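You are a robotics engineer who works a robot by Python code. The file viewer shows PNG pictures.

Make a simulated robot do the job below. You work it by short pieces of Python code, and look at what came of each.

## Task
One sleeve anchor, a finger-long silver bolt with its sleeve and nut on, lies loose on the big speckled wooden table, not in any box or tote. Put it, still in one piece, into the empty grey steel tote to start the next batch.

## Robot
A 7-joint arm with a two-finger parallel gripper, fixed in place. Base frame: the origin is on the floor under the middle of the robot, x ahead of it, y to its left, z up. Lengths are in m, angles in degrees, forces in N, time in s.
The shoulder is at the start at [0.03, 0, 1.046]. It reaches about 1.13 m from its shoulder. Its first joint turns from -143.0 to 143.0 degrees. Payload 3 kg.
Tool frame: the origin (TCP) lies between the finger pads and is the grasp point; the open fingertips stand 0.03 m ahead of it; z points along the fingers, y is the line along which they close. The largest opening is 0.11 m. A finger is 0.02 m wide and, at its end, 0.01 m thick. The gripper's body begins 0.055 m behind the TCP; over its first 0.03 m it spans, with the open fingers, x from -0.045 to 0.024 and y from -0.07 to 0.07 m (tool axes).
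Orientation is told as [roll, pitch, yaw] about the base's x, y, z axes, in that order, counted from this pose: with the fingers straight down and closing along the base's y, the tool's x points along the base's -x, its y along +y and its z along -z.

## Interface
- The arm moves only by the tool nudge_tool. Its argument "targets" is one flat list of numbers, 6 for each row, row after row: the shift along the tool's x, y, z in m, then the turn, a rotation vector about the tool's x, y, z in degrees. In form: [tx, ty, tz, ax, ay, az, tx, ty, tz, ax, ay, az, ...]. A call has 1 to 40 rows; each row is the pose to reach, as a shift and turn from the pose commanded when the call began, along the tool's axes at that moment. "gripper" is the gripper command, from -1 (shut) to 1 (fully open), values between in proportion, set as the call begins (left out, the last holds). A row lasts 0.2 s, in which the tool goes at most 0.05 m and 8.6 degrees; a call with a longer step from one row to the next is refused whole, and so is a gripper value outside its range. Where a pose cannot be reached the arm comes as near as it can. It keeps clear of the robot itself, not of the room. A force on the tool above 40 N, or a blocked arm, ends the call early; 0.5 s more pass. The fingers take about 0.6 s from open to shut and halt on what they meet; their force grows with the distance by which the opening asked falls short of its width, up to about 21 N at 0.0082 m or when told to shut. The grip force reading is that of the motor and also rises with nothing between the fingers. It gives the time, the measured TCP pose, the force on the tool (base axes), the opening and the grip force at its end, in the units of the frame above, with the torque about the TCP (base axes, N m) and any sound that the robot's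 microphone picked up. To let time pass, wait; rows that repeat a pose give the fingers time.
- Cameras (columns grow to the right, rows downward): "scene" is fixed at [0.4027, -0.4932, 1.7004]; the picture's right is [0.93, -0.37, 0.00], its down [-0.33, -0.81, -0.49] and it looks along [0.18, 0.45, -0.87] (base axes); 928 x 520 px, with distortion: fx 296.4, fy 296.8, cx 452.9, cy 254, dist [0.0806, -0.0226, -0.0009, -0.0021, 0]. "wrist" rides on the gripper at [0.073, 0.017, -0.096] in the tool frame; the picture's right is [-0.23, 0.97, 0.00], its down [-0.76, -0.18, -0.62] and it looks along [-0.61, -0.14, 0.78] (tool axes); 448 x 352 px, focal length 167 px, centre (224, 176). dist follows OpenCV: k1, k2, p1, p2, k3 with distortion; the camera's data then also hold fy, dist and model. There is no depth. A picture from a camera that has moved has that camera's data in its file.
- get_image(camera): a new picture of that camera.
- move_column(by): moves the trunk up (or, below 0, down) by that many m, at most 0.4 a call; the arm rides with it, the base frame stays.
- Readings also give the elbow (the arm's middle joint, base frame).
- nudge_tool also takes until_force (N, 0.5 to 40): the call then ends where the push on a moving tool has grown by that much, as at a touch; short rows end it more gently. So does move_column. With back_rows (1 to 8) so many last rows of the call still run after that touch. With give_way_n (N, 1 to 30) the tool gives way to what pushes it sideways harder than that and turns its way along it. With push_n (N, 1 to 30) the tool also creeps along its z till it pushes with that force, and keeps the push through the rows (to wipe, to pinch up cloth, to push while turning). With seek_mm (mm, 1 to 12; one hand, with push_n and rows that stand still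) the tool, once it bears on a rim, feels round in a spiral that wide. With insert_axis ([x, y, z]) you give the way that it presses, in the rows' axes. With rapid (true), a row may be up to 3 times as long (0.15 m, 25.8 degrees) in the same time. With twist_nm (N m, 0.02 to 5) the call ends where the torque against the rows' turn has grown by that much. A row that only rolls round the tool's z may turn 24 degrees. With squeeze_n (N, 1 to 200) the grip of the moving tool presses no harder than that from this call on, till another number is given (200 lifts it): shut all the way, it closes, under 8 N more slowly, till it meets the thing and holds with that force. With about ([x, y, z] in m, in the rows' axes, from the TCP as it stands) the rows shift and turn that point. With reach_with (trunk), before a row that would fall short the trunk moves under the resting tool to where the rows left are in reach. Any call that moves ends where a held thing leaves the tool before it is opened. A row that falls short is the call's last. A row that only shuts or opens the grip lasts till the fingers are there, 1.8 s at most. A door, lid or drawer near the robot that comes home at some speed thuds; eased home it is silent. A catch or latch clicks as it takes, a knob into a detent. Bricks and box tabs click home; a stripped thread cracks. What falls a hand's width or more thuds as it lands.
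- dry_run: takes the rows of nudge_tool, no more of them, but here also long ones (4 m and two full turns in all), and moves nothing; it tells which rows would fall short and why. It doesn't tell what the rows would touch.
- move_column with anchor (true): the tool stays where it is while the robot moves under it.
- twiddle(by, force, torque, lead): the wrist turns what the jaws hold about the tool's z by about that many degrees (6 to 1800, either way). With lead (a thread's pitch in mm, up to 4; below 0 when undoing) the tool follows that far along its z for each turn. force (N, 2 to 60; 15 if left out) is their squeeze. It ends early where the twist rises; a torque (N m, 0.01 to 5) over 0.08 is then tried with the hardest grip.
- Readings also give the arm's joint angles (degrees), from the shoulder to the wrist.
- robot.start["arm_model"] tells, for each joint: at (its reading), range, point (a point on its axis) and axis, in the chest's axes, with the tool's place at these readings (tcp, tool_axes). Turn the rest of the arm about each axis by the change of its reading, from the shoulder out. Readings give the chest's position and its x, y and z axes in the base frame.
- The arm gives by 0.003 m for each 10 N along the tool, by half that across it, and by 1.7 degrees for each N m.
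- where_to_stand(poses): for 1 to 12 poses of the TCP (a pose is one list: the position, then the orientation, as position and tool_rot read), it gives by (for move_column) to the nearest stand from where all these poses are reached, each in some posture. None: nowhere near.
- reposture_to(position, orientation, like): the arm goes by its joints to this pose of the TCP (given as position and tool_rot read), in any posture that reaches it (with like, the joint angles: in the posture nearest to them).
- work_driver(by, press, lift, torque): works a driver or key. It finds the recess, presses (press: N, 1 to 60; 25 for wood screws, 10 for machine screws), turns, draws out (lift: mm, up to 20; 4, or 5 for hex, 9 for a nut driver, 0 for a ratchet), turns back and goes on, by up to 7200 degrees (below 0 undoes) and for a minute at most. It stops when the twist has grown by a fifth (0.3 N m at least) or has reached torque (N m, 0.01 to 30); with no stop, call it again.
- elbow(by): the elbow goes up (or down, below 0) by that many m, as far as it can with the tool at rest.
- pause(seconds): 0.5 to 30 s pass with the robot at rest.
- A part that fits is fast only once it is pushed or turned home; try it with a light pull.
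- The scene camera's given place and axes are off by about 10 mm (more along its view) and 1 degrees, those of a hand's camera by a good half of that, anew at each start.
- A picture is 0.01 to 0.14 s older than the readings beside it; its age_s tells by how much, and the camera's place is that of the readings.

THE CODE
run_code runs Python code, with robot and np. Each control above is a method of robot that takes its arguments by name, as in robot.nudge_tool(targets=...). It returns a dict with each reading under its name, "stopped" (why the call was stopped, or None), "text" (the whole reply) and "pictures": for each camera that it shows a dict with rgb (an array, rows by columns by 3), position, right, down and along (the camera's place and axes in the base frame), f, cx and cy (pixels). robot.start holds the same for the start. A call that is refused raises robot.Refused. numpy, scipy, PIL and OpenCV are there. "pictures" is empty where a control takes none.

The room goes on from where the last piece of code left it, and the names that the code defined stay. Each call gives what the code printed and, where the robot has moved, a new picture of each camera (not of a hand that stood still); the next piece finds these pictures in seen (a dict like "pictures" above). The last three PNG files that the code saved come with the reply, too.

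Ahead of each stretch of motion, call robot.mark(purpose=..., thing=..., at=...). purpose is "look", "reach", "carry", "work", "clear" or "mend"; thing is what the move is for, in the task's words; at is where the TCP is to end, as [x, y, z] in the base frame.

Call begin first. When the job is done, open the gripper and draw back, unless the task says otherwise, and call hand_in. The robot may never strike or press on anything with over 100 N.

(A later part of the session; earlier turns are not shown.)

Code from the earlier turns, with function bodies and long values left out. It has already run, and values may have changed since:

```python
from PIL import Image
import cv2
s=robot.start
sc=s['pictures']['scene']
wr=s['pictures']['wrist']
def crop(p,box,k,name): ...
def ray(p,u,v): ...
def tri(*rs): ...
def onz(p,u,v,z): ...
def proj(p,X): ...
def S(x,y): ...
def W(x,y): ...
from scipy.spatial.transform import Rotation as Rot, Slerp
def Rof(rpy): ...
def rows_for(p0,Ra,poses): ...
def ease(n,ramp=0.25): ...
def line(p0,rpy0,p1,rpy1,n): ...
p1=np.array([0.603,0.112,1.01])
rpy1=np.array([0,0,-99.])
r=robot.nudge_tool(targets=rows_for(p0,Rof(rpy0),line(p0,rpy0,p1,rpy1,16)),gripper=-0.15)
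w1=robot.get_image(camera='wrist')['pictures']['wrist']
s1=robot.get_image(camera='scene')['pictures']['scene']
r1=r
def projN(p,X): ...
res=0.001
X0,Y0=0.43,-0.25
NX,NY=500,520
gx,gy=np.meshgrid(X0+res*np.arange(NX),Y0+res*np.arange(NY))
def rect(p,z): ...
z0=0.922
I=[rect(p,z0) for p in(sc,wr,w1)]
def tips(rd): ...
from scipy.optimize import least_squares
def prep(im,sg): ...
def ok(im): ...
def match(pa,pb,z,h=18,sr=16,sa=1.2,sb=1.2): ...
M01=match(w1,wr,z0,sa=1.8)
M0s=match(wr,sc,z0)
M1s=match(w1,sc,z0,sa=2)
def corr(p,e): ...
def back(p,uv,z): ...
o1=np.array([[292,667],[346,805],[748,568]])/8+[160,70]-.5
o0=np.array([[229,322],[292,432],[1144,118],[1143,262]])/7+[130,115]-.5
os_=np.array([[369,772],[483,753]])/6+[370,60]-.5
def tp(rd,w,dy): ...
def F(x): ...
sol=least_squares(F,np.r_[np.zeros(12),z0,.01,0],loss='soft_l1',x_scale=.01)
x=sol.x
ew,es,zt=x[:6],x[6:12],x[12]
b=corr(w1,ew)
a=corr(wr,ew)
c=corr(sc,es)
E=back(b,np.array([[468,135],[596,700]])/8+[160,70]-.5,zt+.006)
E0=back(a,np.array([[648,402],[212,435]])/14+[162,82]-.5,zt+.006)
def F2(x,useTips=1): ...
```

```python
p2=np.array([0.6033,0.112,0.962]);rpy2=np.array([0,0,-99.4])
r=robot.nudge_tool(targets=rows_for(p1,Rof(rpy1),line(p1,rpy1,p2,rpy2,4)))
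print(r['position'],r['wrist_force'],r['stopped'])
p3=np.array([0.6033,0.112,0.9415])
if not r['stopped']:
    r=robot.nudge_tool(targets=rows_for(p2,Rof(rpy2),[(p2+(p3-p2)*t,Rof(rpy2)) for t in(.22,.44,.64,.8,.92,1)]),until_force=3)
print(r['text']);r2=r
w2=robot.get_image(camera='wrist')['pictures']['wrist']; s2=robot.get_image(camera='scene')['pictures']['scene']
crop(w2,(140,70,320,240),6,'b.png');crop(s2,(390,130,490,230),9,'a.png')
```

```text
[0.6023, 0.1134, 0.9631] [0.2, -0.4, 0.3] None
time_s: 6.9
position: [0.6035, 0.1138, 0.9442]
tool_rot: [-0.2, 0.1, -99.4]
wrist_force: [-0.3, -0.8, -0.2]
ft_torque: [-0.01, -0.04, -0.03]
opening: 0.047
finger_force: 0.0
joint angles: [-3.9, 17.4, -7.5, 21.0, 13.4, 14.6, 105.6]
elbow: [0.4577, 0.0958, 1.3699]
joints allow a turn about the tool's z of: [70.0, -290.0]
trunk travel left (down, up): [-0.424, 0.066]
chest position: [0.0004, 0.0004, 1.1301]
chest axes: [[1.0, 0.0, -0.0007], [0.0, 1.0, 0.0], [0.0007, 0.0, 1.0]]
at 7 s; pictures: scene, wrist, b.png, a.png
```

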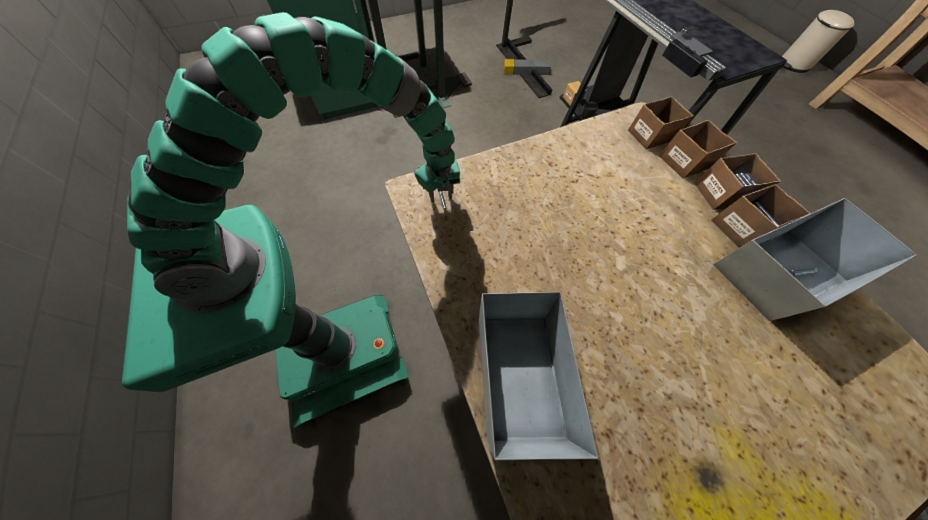

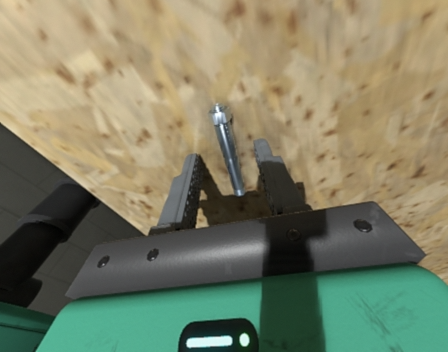

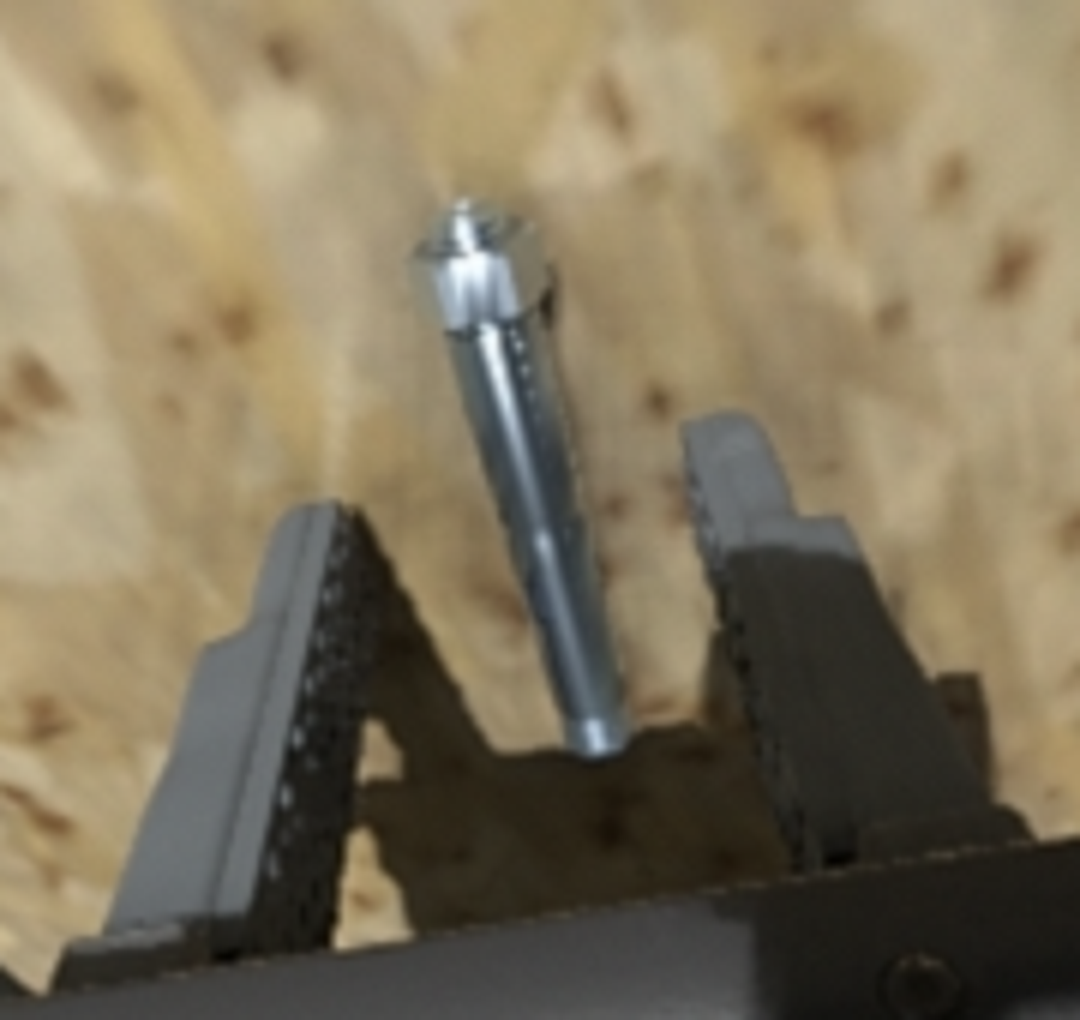

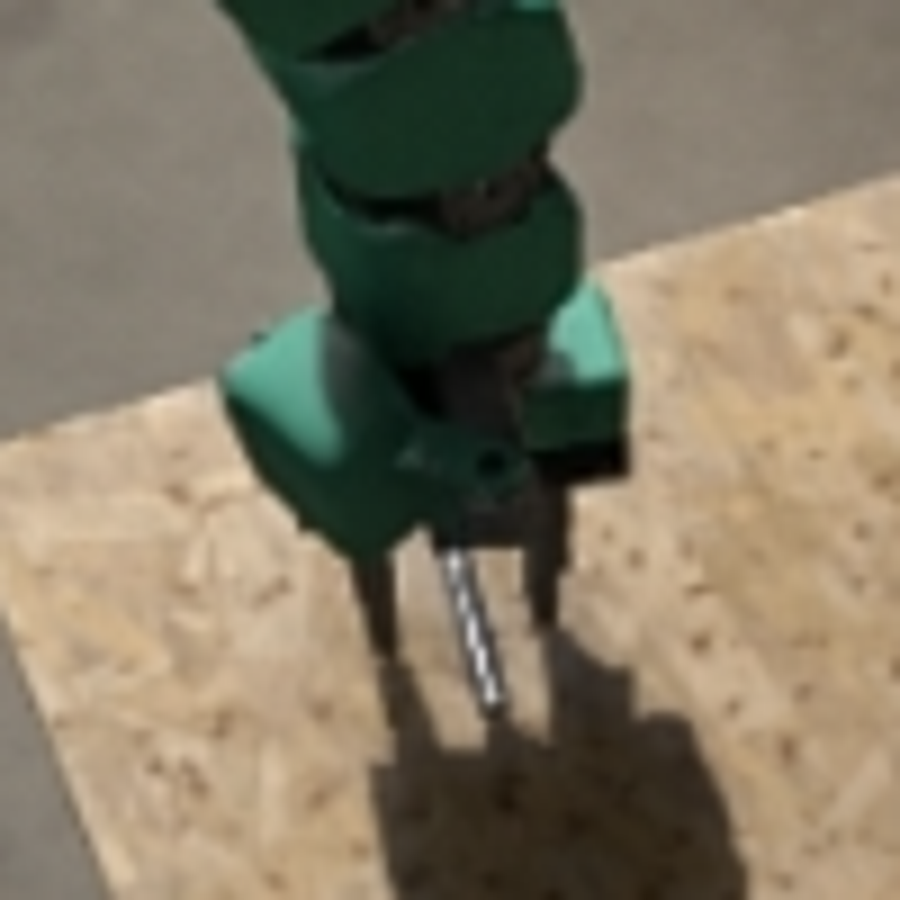

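```python
M12=match(w2,w1,0.91,h=14,sr=10,sa=1,sb=.8);print(len(M12))
def F3(x):
    a,b,d=corr(wr,x[:6]),corr(w1,x[:6]),corr(w2,x[:6]);z=x[6]
    return np.r_[F2(x),(projN(b,back(d,M12[:,:2],z))-M12[:,2:]).ravel()/.3]
so=least_squares(F3,np.r_[np.zeros(6),z0,.01,0],loss='soft_l1',x_scale=.01);print(so.x)
b,d=corr(w1,ew),corr(w2,ew)
T=np.array([tri(ray(d,*m[:2]),ray(b,*m[2:]))[0] for m in M12]);print(np.percentile(T[:,2],[10,25,50,75,90]))
print(w1['position'],w2['position'])
crop(w2,(180,140,230,190),20,'b.png')
E=back(d,np.array([[465,225],[598,742]])/6+[140,70]-.5,zt+.006);print(E,E.mean(0),Rof(r2['tool_rot']).T@(E.mean(0)-r2['position']))
```

```text
56
[-0.0054 -0.0018  0.0016  0.0059  0.0078  0.0112  0.9067  0.0092  0.0001]
[0.9039 0.9046 0.9052 0.9066 0.9074]
[0.6312 0.1819 1.1063] [0.6311 0.1822 1.0394]
[[0.6113 0.155  0.9163]
 [0.597  0.0693 0.9163]] [0.6041 0.1121 0.9163] [-0.0016  0.001   0.0279]
at 7 s; pictures: b.png
```

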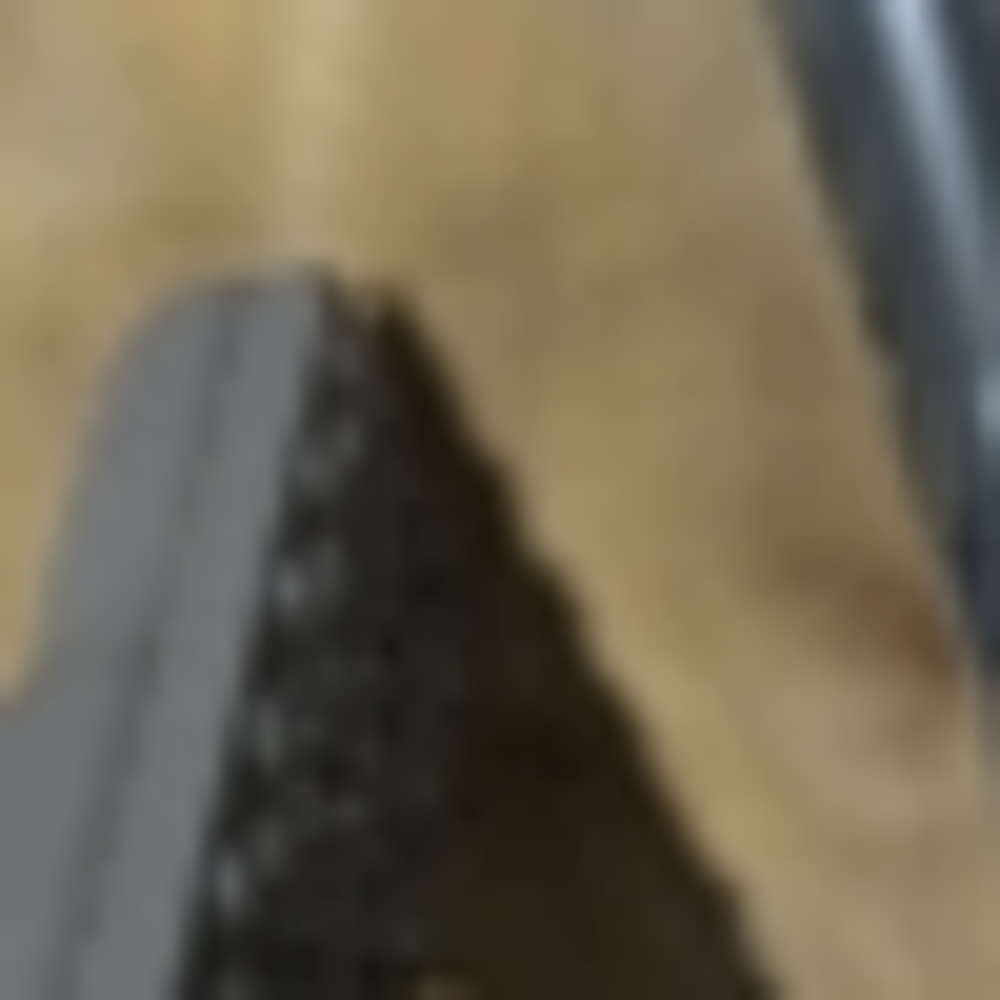

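```python
robot.mark(purpose='reach',thing='sleeve anchor',at=[0.604,0.1125,0.939])
r=robot.nudge_tool(targets=[-.0006,.0004,.003,0,0,0, -.001,.0007,.0053,0,0,0],until_force=3)
print(r['position'],r['wrist_force'],r['stopped'])
if not r['stopped']:
    r=robot.nudge_tool(targets=[0]*6,gripper=-1)
print(r['text']);r3=r
w3=robot.get_image(camera='wrist')['pictures']['wrist']; s3=robot.get_image(camera='scene')['pictures']['scene']
crop(w3,(140,70,320,240),6,'b.png');crop(s3,(465,280,615,470),6,'a.png')
```

```text
[0.6032, 0.1114, 0.9407] [1.2, -1.3, 0.1] stopped in row 2: the force on the tool changed by as much as was asked; the commanded pose now lies on the row's line, as far along as the tool got
time_s: 8.1
position: [0.6032, 0.1114, 0.9407]
tool_rot: [0.0, 0.2, -99.5]
wrist_force: [1.2, -1.3, 0.1]
ft_torque: [-0.07, -0.06, 0.0]
opening: 0.0471
finger_force: 0.4
joint angles: [-3.8, 17.5, -7.5, 21.0, 13.4, 14.4, 105.5]
elbow: [0.4539, 0.0959, 1.3723]
joints allow a turn about the tool's z of: [70.0, -290.0]
trunk travel left (down, up): [-0.424, 0.066]
chest position: [0.0003, 0.0004, 1.1301]
chest axes: [[1.0, 0.0, -0.0006], [0.0, 1.0, 0.0], [0.0006, 0.0, 1.0]]
stopped in row 2: the force on the tool changed by as much as was asked; the commanded pose now lies on the row's line, as far along as the tool got
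at 8 s; pictures: scene, wrist, b.png, a.png
```

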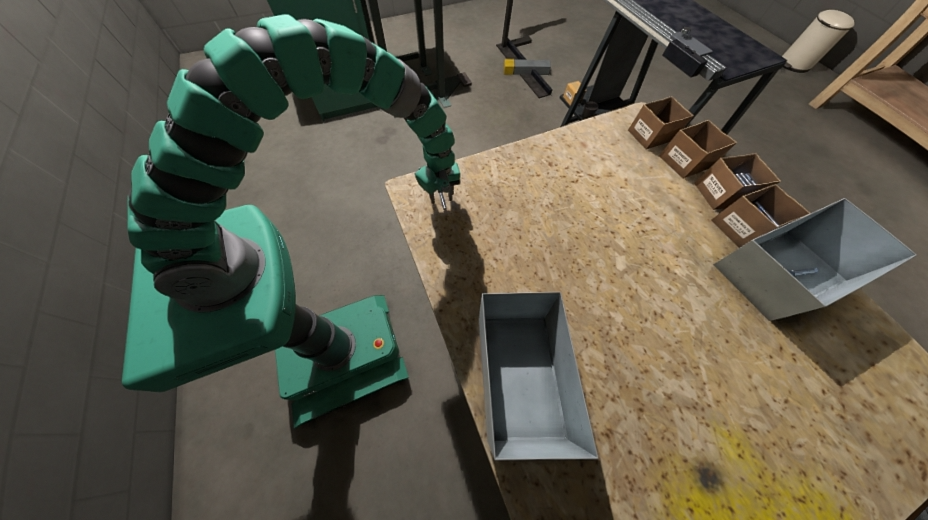

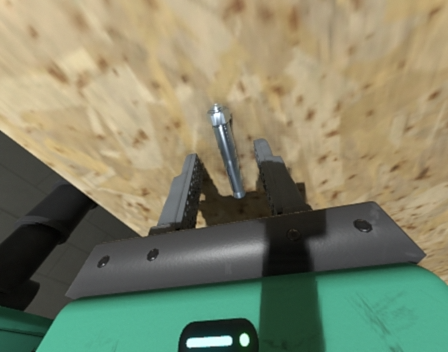

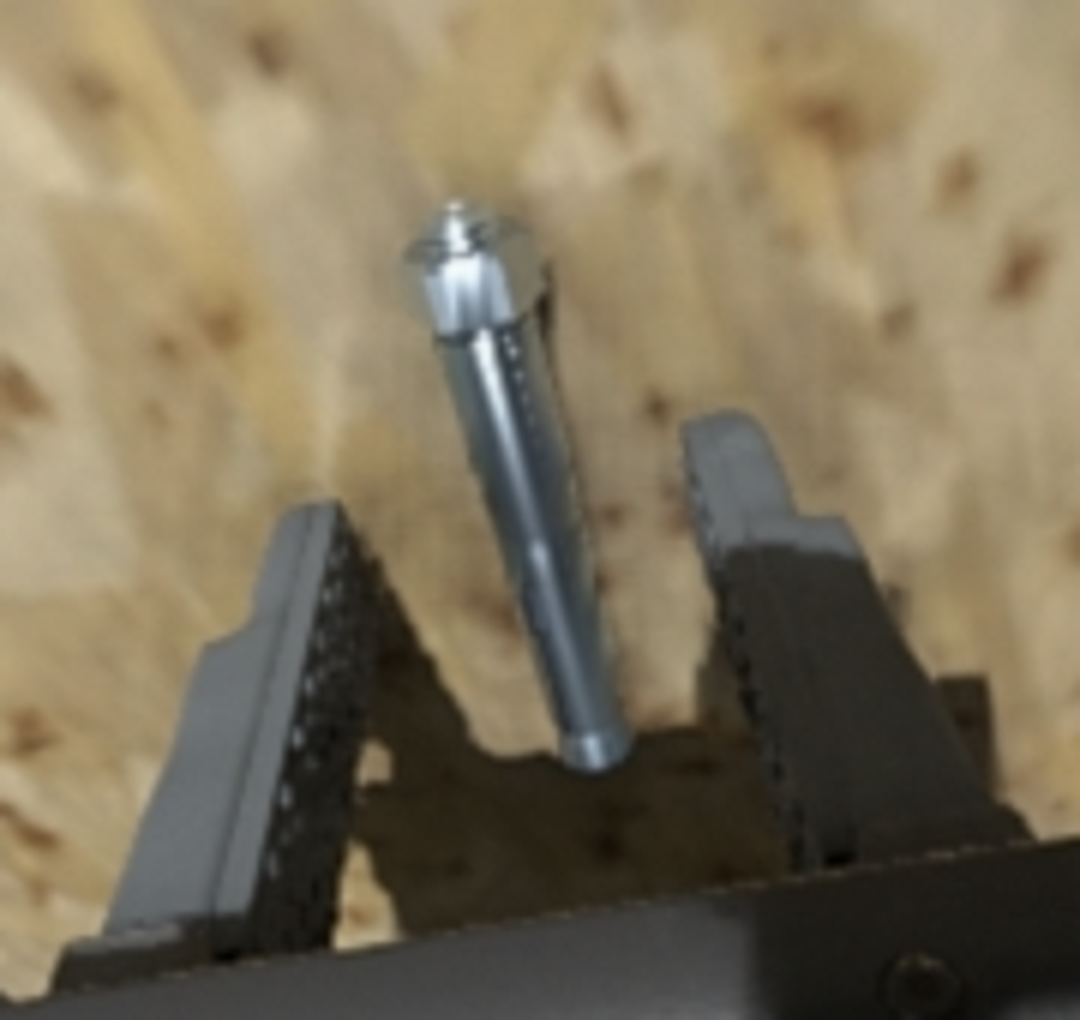

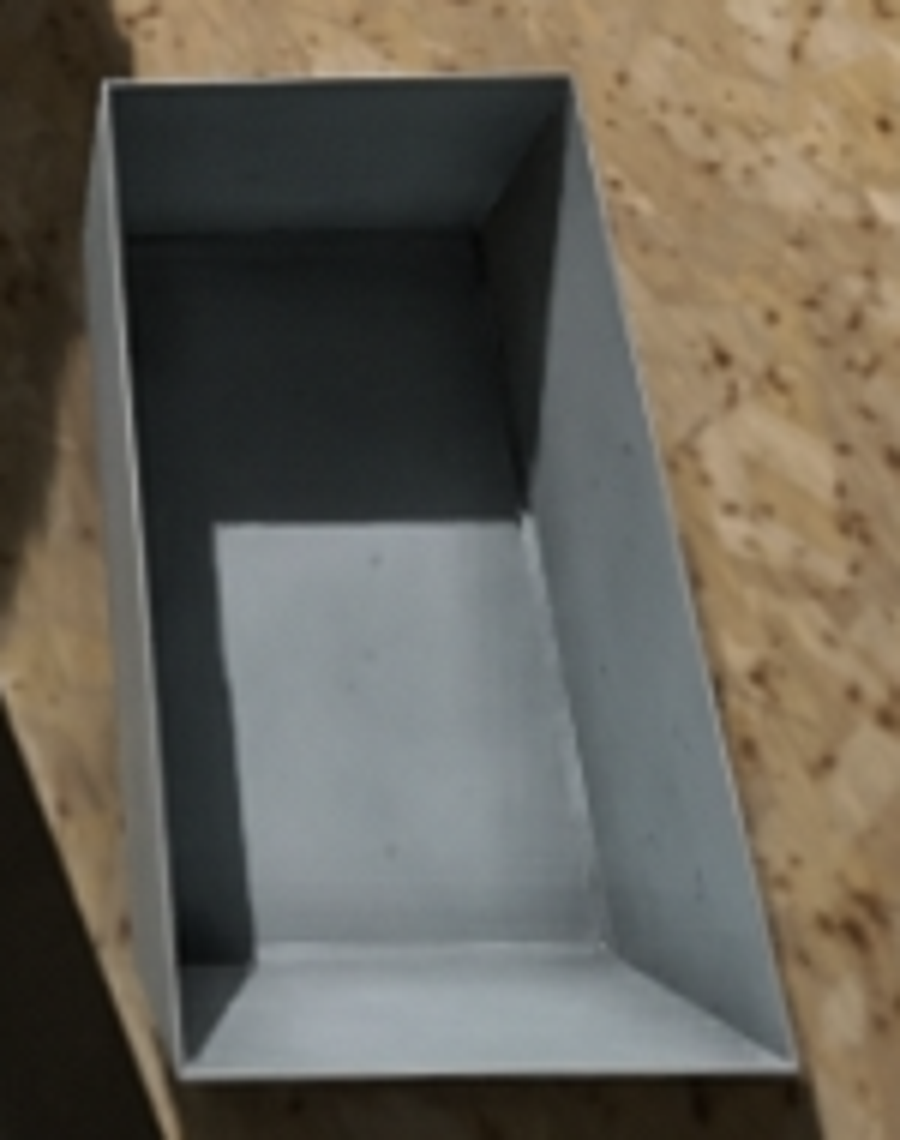

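```python
r=robot.nudge_tool(targets=[0,0,-.0007,0,0,0]*4,gripper=-1)
print(r['text']);r4=r
w4=robot.get_image(camera='wrist')['pictures']['wrist']; s4=robot.get_image(camera='scene')['pictures']['scene']
crop(w4,(140,70,320,240),6,'b.png')
def T6(x,y): return (465+x/6-.5,280+y/6-.5)
for cam,zr in((c,1.0485),(sc,1.0495)):
    rim=np.array([onz(cam,*T6(*q),zr) for q in [(107,81),(571,75),(796,1072),(182,1076)]])
    fl=np.array([onz(cam,*T6(*q),.912) for q in [(84,238),(478,230),(604,945),(135,948)]])
    for Q in(rim,fl): print(Q,Q.mean(0),[round(float(np.linalg.norm(Q[i]-Q[(i+1)%4])),4) for i in range(4)],[round(float(np.degrees(np.arctan2(*(Q[(i+1)%4]-Q[i])[1::-1]))),1) for i in range(4)])
im=np.array(Image.fromarray(s4['rgb']).crop((390,130,490,230)).resize((1000,1000),Image.BICUBIC))
R=Rof(r4['tool_rot'])
for z,col in((-.055,(255,0,0)),(-.085,(255,255,0)),(-.115,(0,128,255))):
    P=np.array([r4['position']+R@[x_,y_,z] for x_,y_ in((-.045,-.07),(-.045,.07),(.024,.07),(.024,-.07))])
    cv2.polylines(im,[((projN(c,P)+.5-[390,130])*10).astype(np.int32)],True,col,1)
Image.fromarray(im).save('a.png')
```

```text
time_s: 9.4
position: [0.6034, 0.1118, 0.9412]
tool_rot: [-0.1, 0.1, -99.5]
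wrist_force: [0.3, -0.4, 0.3]
mean force: [-0.09, -0.26, 0.31]
ft_torque: [0.01, 0.0, 0.01]
opening: 0.0115
finger_force: 20.8
joint angles: [-3.8, 17.5, -7.6, 21.0, 13.4, 14.5, 105.6]
elbow: [0.4595, 0.0946, 1.3661]
joints allow a turn about the tool's z of: [70.0, -290.0]
trunk travel left (down, up): [-0.424, 0.066]
chest position: [0.0004, 0.0004, 1.1301]
chest axes: [[1.0, 0.0, -0.0007], [0.0, 1.0, 0.0], [0.0007, 0.0, 1.0]]
[[ 0.5588 -0.2726  1.0485]
 [ 0.7183 -0.334   1.0485]
 [ 0.6148 -0.6122  1.0485]
 [ 0.4533 -0.5508  1.0485]] [ 0.5863 -0.4424  1.0485] [0.171, 0.2968, 0.1728, 0.2975] [-21.0, -110.4, 159.2, 69.2]
[[ 0.5518 -0.291   0.912 ]
 [ 0.7108 -0.3506  0.912 ]
 [ 0.6186 -0.5893  0.912 ]
 [ 0.4631 -0.5296  0.912 ]] [ 0.5861 -0.4401  0.912 ] [0.1699, 0.2559, 0.1666, 0.2546] [-20.6, -111.1, 159.0, 69.6]
[[ 0.5626 -0.2799  1.0495]
 [ 0.7304 -0.3439  1.0495]
 [ 0.621  -0.6354  1.0495]
 [ 0.4521 -0.5714  1.0495]] [ 0.5915 -0.4577  1.0495] [0.1796, 0.3113, 0.1805, 0.3117] [-20.9, -110.6, 159.3, 69.3]
[[ 0.5553 -0.2993  0.912 ]
 [ 0.7212 -0.361   0.912 ]
 [ 0.6246 -0.6094  0.912 ]
 [ 0.4631 -0.5477  0.912 ]] [ 0.591  -0.4544  0.912 ] [0.1771, 0.2665, 0.173, 0.2649] [-20.4, -111.2, 159.1, 69.6]
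at 9 s; pictures: scene, wrist, b.png, a.png
```

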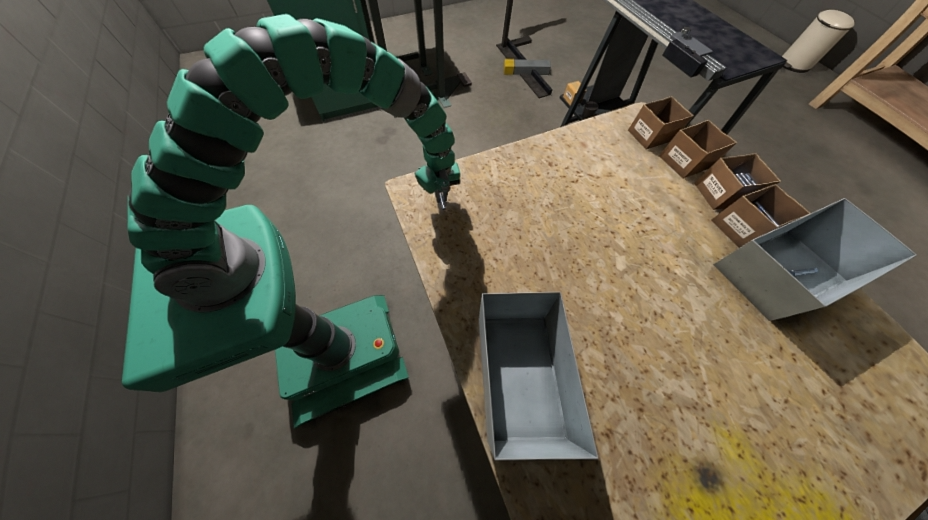

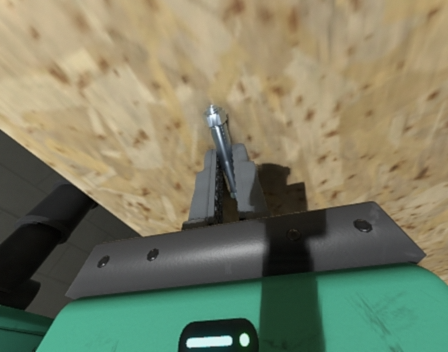

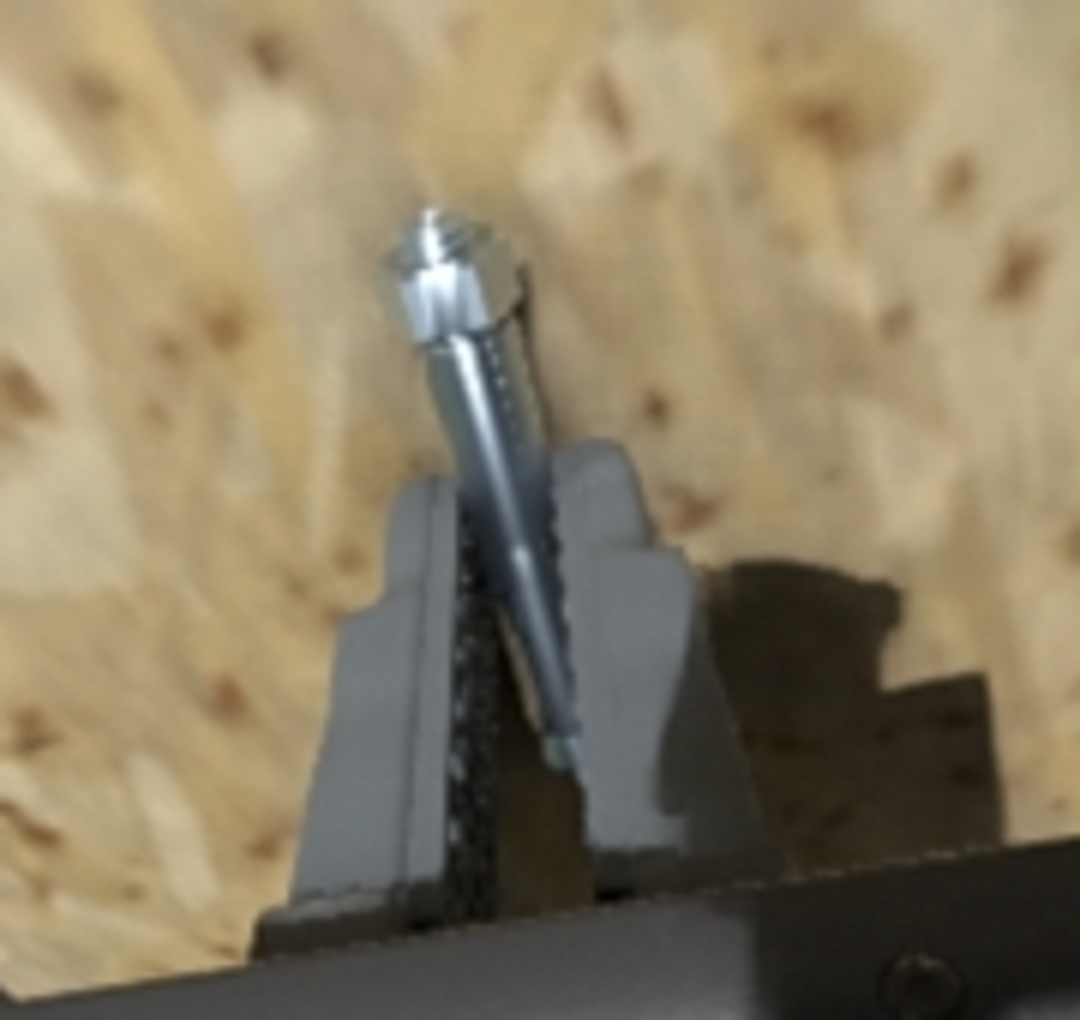

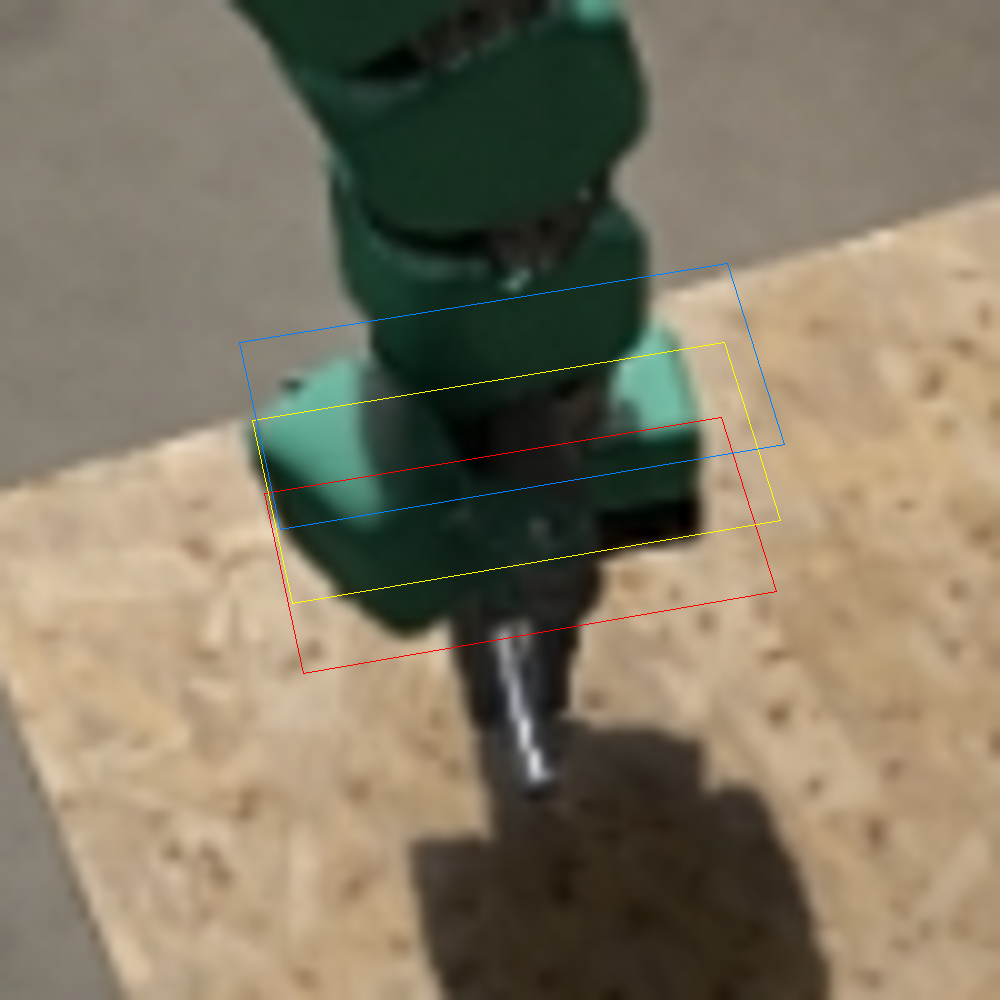

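```python
from math import comb
def bez(P,n,ramp=.25):
    P=np.array(P,float);k=len(P)-1;t=np.linspace(0,1,600)[:,None]
    C=sum(comb(k,i)*t**i*(1-t)**(k-i)*P[i] for i in range(k+1))
    L=np.r_[0,np.cumsum(np.linalg.norm(np.diff(C,axis=0),axis=1))];e=ease(n,ramp)
    return np.stack([np.interp(e*L[-1],L,C[:,i]) for i in range(3)],1),e
pa=np.array(r4['position']);ra=np.array([0,0,-99.4]);pb=np.array([0.588,-0.453,1.115]);rb=np.array([0,0,-110.7])
C,e=bez([pa,pa+[0,0,.2],[.6,0.0,1.19],[.588,-.44,1.19],pb],22)
print(C,np.linalg.norm(np.diff(C,axis=0),axis=1).max())
rows=rows_for(pa,Rof(ra),[(q,Rof(ra+(rb-ra)*t)) for q,t in zip(C,e)])
dr=robot.dry_run(targets=rows+rows_for(pa,Rof(ra),[([.588,-.453,.94],Rof(rb))]))['text'];print(dr)
if 'every row' in dr and C[C[:,1]<-.2,2].min()>1.11:
    robot.mark(purpose='carry',thing='sleeve anchor',at=[0.588,-0.453,0.944])
    r=robot.nudge_tool(targets=rows);print(r['text']);r5=r
    w5=robot.get_image(camera='wrist')['pictures']['wrist']; s5=robot.get_image(camera='scene')['pictures']['scene']
    rim=np.array([onz(c,*T6(*q),1.0485) for q in [(107,81),(571,75),(796,1072),(182,1076)]])
    fl=np.array([onz(c,*T6(*q),.912) for q in [(84,238),(478,230),(604,945),(135,948)]])
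    def overlay(w,name):
        im=np.array(Image.fromarray(w['rgb']).resize((1344,1056),Image.BICUBIC));d=corr(w,ew)
        for Q,col in((rim,(255,0,0)),(fl,(255,255,0))):
            for i in range(4):
                for t in np.linspace(0,1,30):
                    X=Q[i]+(Q[(i+1)%4]-Q[i])*t
                    if (X-d['position'])@d['along']>.02: cv2.circle(im,tuple(int(v) for v in (projN(d,X)+.5)*3),2,col,-1)
        Image.fromarray(im).save(name)
    overlay(w5,'b.png')
```

```text
[[ 0.6034  0.1118  0.9451]
 [ 0.6034  0.1115  0.9568]
 [ 0.6034  0.1103  0.9762]
 [ 0.6032  0.1064  1.0032]
 [ 0.603   0.0966  1.0367]
 [ 0.6024  0.0759  1.073 ]
 [ 0.6015  0.0454  1.1029]
 [ 0.6004  0.0088  1.1249]
 [ 0.5993 -0.031   1.1406]
 [ 0.5982 -0.0724  1.1517]
 [ 0.597  -0.1145  1.1593]
 [ 0.5958 -0.157   1.1642]
 [ 0.5947 -0.1998  1.1668]
 [ 0.5935 -0.2426  1.1674]
 [ 0.5923 -0.2854  1.166 ]
 [ 0.5912 -0.328   1.1625]
 [ 0.5901 -0.3694  1.1564]
 [ 0.5892 -0.4035  1.1484]
 [ 0.5885 -0.429   1.1388]
 [ 0.5882 -0.4452  1.1281]
 [ 0.588  -0.4519  1.1187]
 [ 0.588  -0.453   1.115 ]] 0.04282742212197316
every row is in reach
time_s: 14.1
position: [0.5863, -0.4513, 1.1137]
tool_rot: [-0.2, -0.3, -110.5]
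wrist_force: [0.6, -0.3, -0.5]
ft_torque: [0.02, -0.03, 0.04]
opening: 0.0115
finger_force: 21.1
joint angles: [28.4, 21.9, 6.9, 4.5, -6.0, 31.9, 68.8]
elbow: [0.4088, -0.293, 1.3915]
joints allow a turn about the tool's z of: [110.0, -250.0]
trunk travel left (down, up): [-0.424, 0.066]
chest position: [0.0004, 0.0004, 1.1301]
chest axes: [[1.0, 0.0, -0.0007], [0.0, 1.0, 0.0], [0.0007, 0.0, 1.0]]
at 14 s; pictures: scene, wrist, b.png
```

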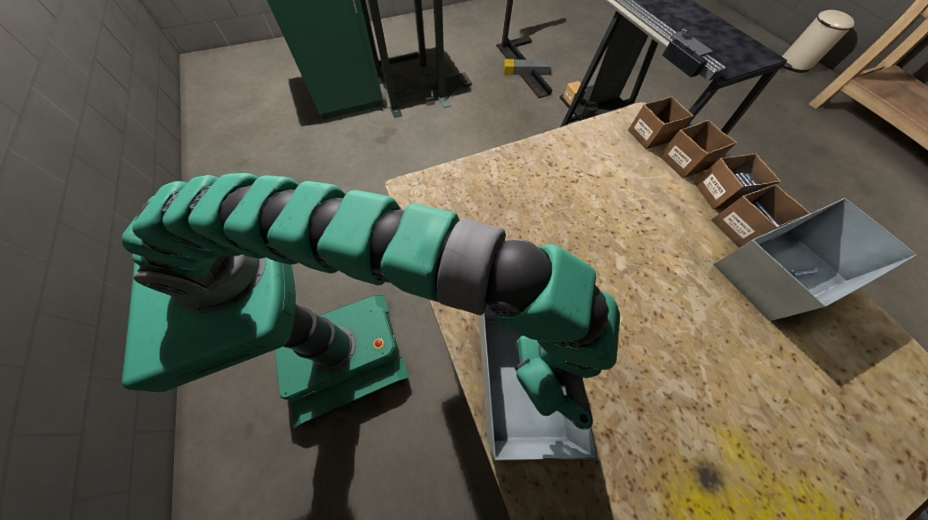

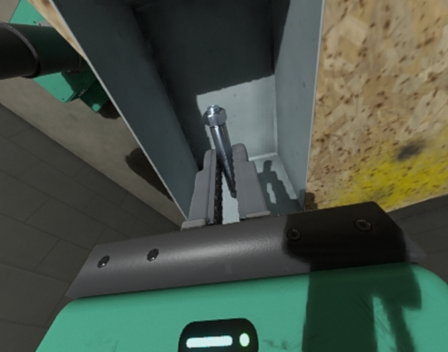

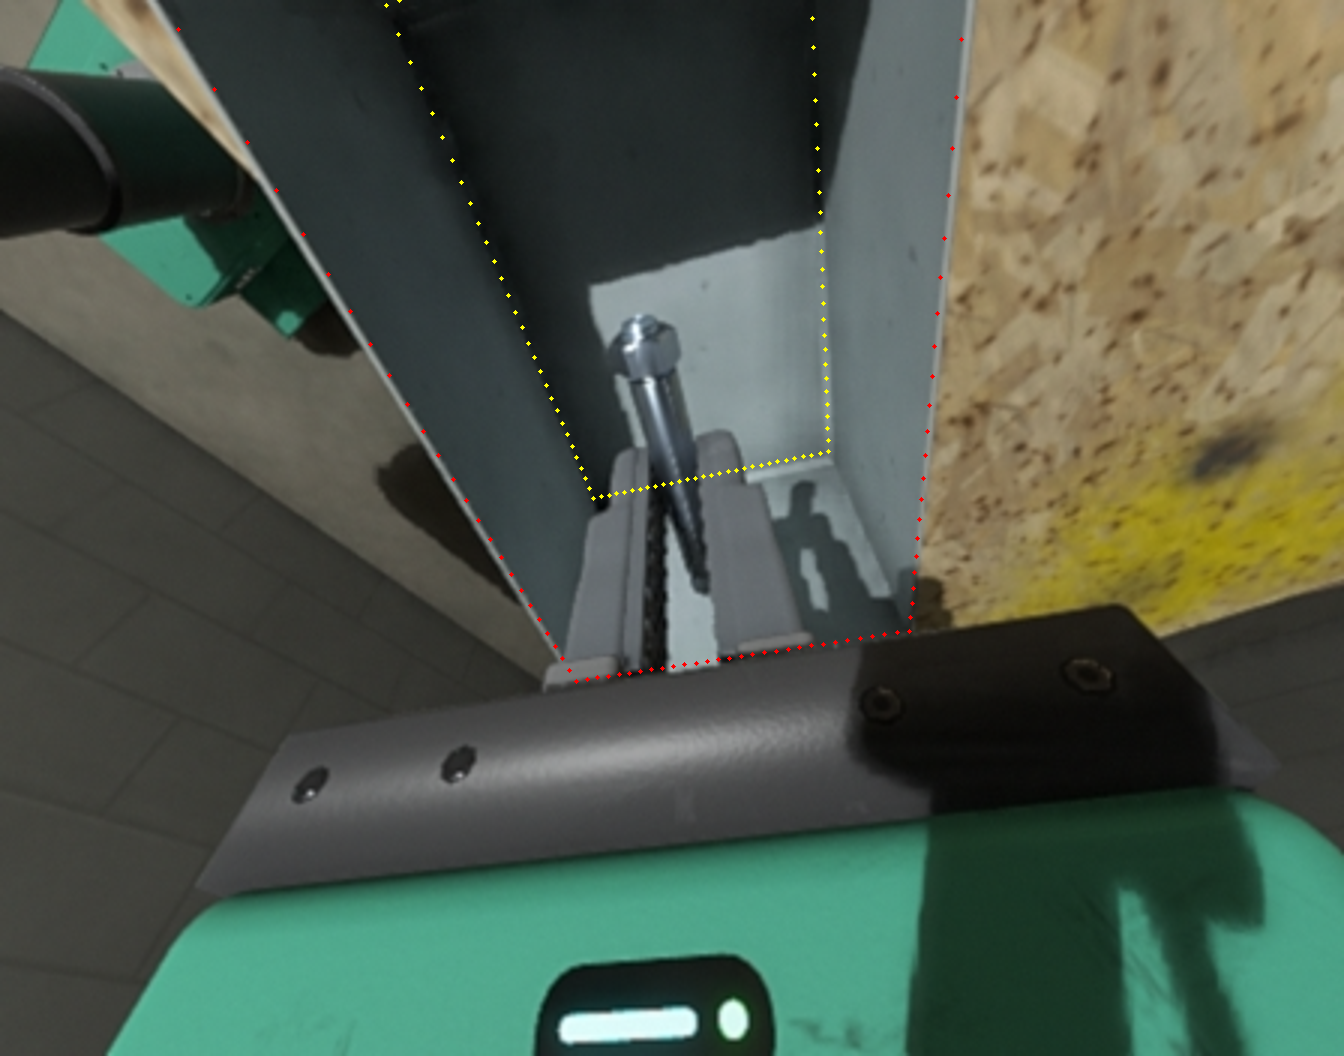

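```python
crop(s5,(490,310,630,470),7,'a.png')
def toolray(rd,o,d):
    R=Rof(rd['tool_rot']);return R.T@(o-rd['position']),R.T@d
print(tri(toolray(r5,*ray(c,583,418)),toolray(r2,*ray(c,390+490/9-.5,130+462/9-.5))))
R=Rof(r5['tool_rot'])
print((rim-r5['position'])@R,(fl-r5['position'])@R)
for z in(-.06,-.085,-.11,-.135):
    print(z,[ (R.T@(onz(c,u,v,r5['position'][2]-z)-r5['position']))[:2] for u,v in((587,428),(545,415),(516,372),(517,342))])
```

```text
(array([-0.0825, -0.0037, -0.1413]), [np.float64(0.0004405050546495232), np.float64(0.00044050505464948367)])
[[ 0.1581 -0.0881  0.0647]
 [ 0.1564  0.0828  0.0641]
 [-0.1404  0.0833  0.0656]
 [-0.1395 -0.0895  0.0662]] [[ 0.1391 -0.0878  0.2013]
 [ 0.139   0.0821  0.2007]
 [-0.1169  0.0793  0.202 ]
 [-0.1155 -0.0873  0.2026]]
-0.06 [array([-0.0945,  0.0299]), array([-0.0784, -0.026 ]), array([-0.0208, -0.06  ]), array([ 0.0241, -0.0523])]
-0.085 [array([-0.0939,  0.0204]), array([-0.0786, -0.0327]), array([-0.0239, -0.065 ]), array([ 0.0188, -0.0577])]
-0.11 [array([-0.0933,  0.0109]), array([-0.0787, -0.0394]), array([-0.027, -0.07 ]), array([ 0.0134, -0.0631])]
-0.135 [array([-0.0926,  0.0014]), array([-0.0789, -0.0461]), array([-0.03 , -0.075]), array([ 0.0081, -0.0684])]
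at 14 s; pictures: a.png
```

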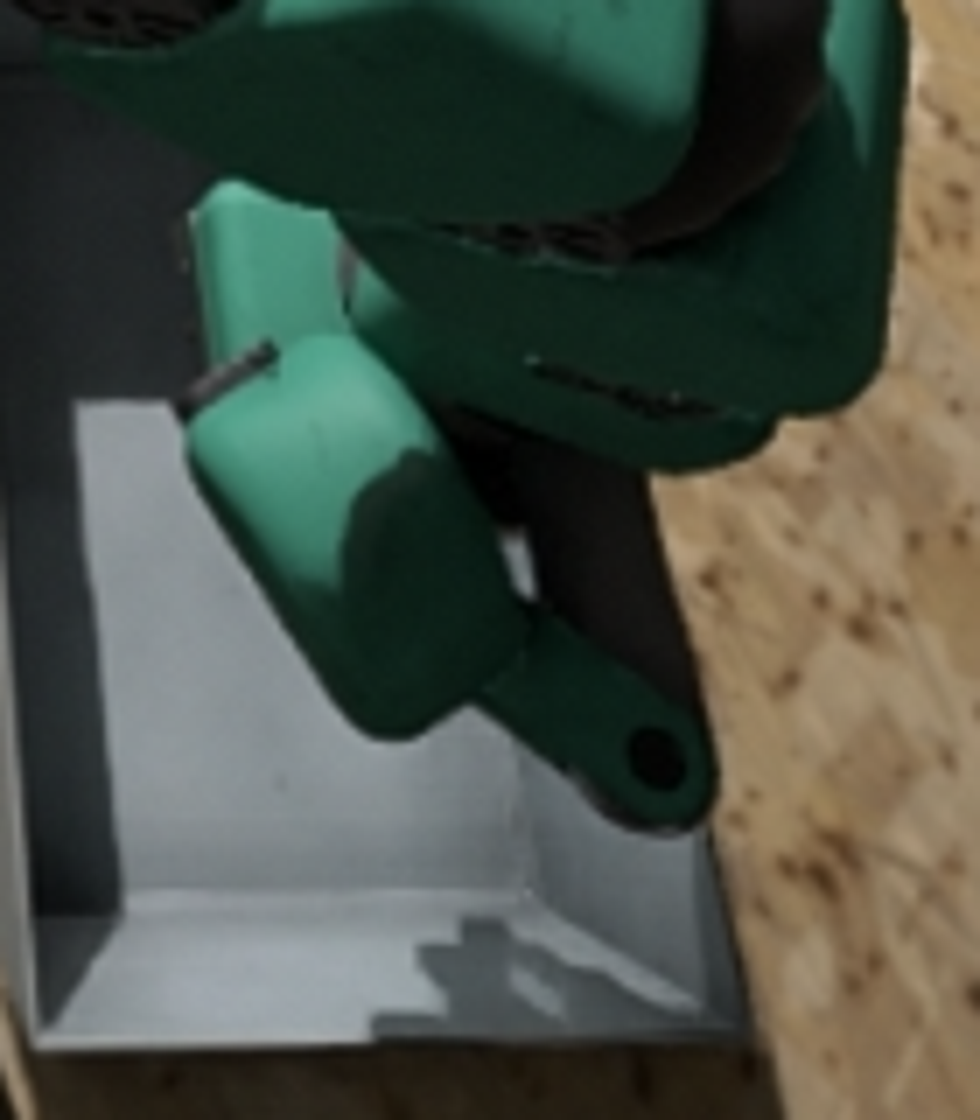

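```python
pc=np.array(r5['position']);Rc=Rof(rb)
pd=pc+Rc@[.005,.004,0];pd[2]=0.962
robot.mark(purpose='carry',thing='sleeve anchor',at=[float(pd[0]),float(pd[1]),0.943])
C,e=bez([pc,[pd[0],pd[1],1.08],[pd[0],pd[1],1.03],pd],8,.35)
r=robot.nudge_tool(targets=rows_for(pc,Rc,[(q,Rc) for q in C]));print(r['position'],r['wrist_force'],r['stopped'])
if not r['stopped'] and np.linalg.norm(r['wrist_force'])<3:
    rows=[]
    for z in(.0045,.009,.0125,.015,.017,.0185,.02,.0215,.023,.0245): rows+=[0,0,z,0,0,0]
    r=robot.nudge_tool(targets=rows,until_force=2.5)
print(r['text']);r6=r
w6=robot.get_image(camera='wrist')['pictures']['wrist'];crop(w6,(140,70,320,240),6,'b.png')
```

```text
[0.594, -0.4492, 0.9605] [-0.5, 0.1, -0.6] None
time_s: 18.2
position: [0.593, -0.4484, 0.9443]
tool_rot: [-0.2, -0.2, -110.9]
wrist_force: [-1.3, -0.8, 0.3]
ft_torque: [0.03, 0.03, -0.01]
opening: 0.0115
finger_force: 21.1
joint angles: [26.4, 25.2, 8.7, 7.5, -4.6, 24.7, 68.9]
elbow: [0.4365, -0.3046, 1.2913]
joints allow a turn about the tool's z of: [110.0, -250.0]
trunk travel left (down, up): [-0.424, 0.066]
chest position: [0.0003, 0.0003, 1.1301]
chest axes: [[1.0, 0.0, -0.0007], [0.0, 1.0, 0.0001], [0.0007, -0.0001, 1.0]]
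stopped in row 8: the force on the tool changed by as much as was asked; the commanded pose now lies on the row's line, as far along as the tool got
at 18 s; pictures: scene, wrist, b.png
```

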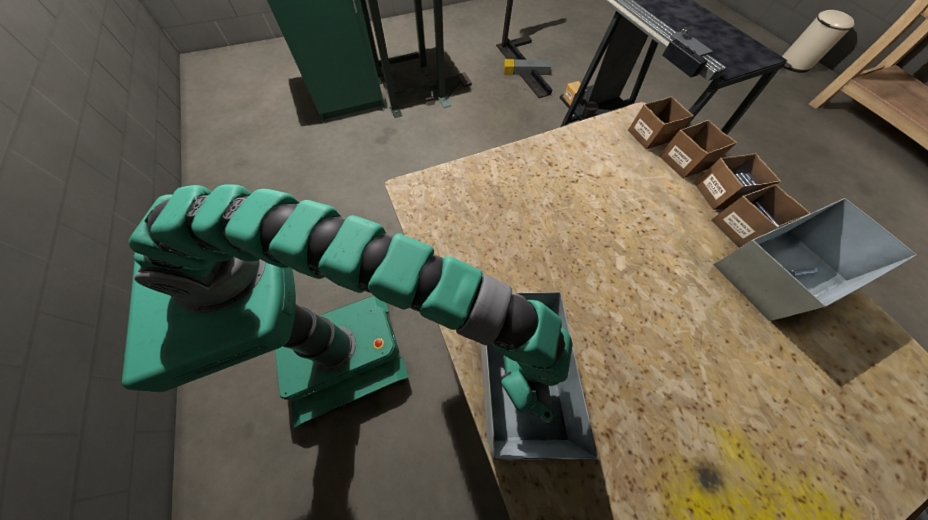

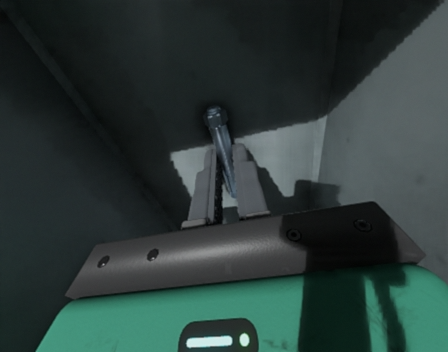

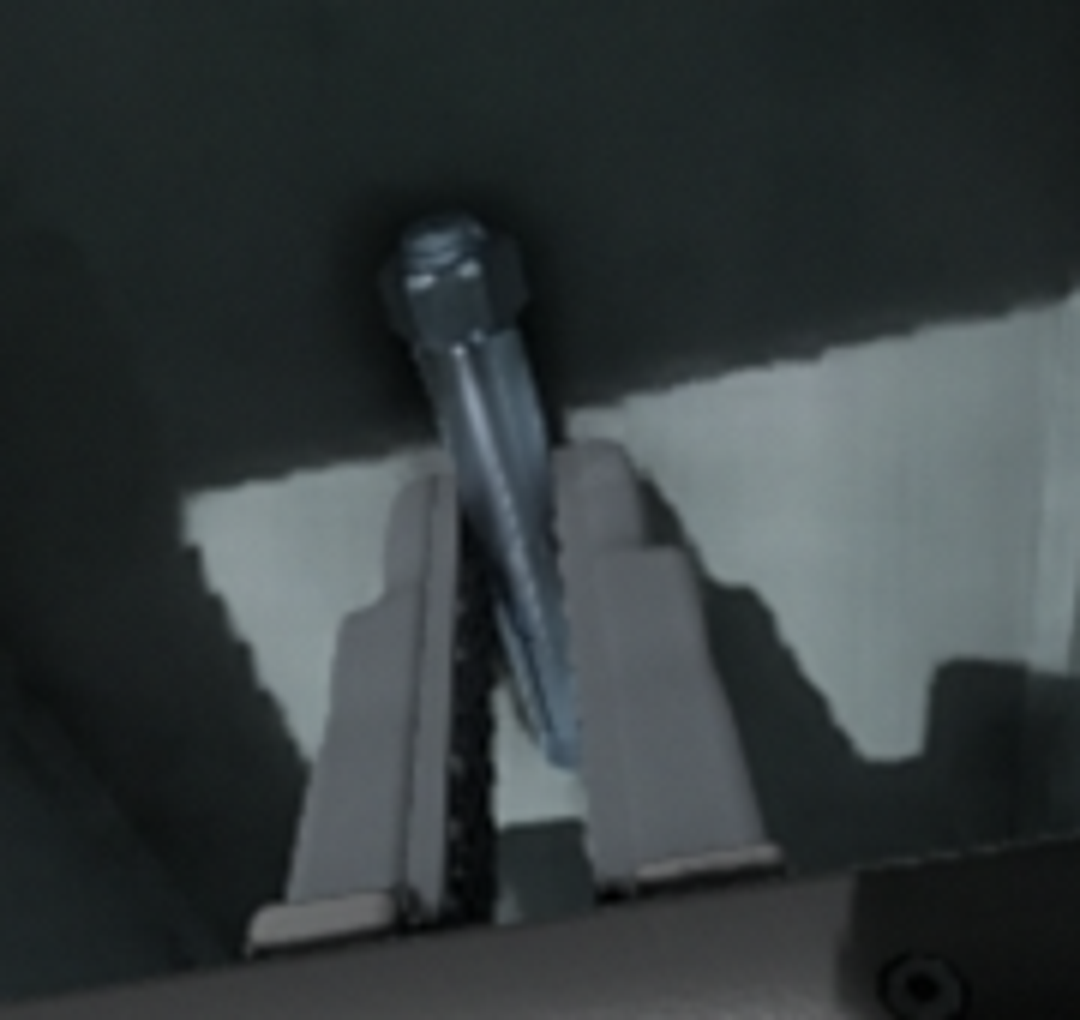

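```python
pe=np.array(r6['position'])
robot.mark(purpose='clear',thing='sleeve anchor',at=[float(pe[0]),float(pe[1]),1.2])
rows=[]
for z in(0,.0005,.001,.008,.028,.06,.1): rows+=[0,0,-z,0,0,0]
r=robot.nudge_tool(targets=rows,gripper=-0.2);print(r['position'],r['opening'],r['stopped'])
if not r['stopped']:
    rows=[]
    for z in(.03,.07,.11,.14,.156): rows+=[0,0,-z,0,0,0]
    r=robot.nudge_tool(targets=rows,gripper=1)
print(r['text'])
w7=robot.get_image(camera='wrist')['pictures']['wrist'];overlay(w7,'b.png');crop(w7,(170,30,270,130),9,'a.png')
```

```text
[0.5944, -0.4499, 1.043] 0.0437 None
time_s: 21.9
position: [0.5923, -0.4486, 1.1995]
tool_rot: [-0.2, -0.2, -110.9]
wrist_force: [-0.1, -0.3, -0.3]
ft_torque: [-0.01, 0.0, 0.01]
opening: 0.1097
finger_force: 0.1
joint angles: [43.1, 23.5, -2.8, -2.0, 1.9, 39.2, 74.0]
elbow: [0.4024, -0.3064, 1.405]
joints allow a turn about the tool's z of: [0.0, 0.0]
trunk travel left (down, up): [-0.424, 0.066]
chest position: [0.0009, -0.0006, 1.1294]
chest axes: [[1.0, 0.0, -0.0005], [0.0, 1.0, 0.0001], [0.0005, -0.0001, 1.0]]
at 22 s; pictures: scene, wrist, b.png, a.png
```

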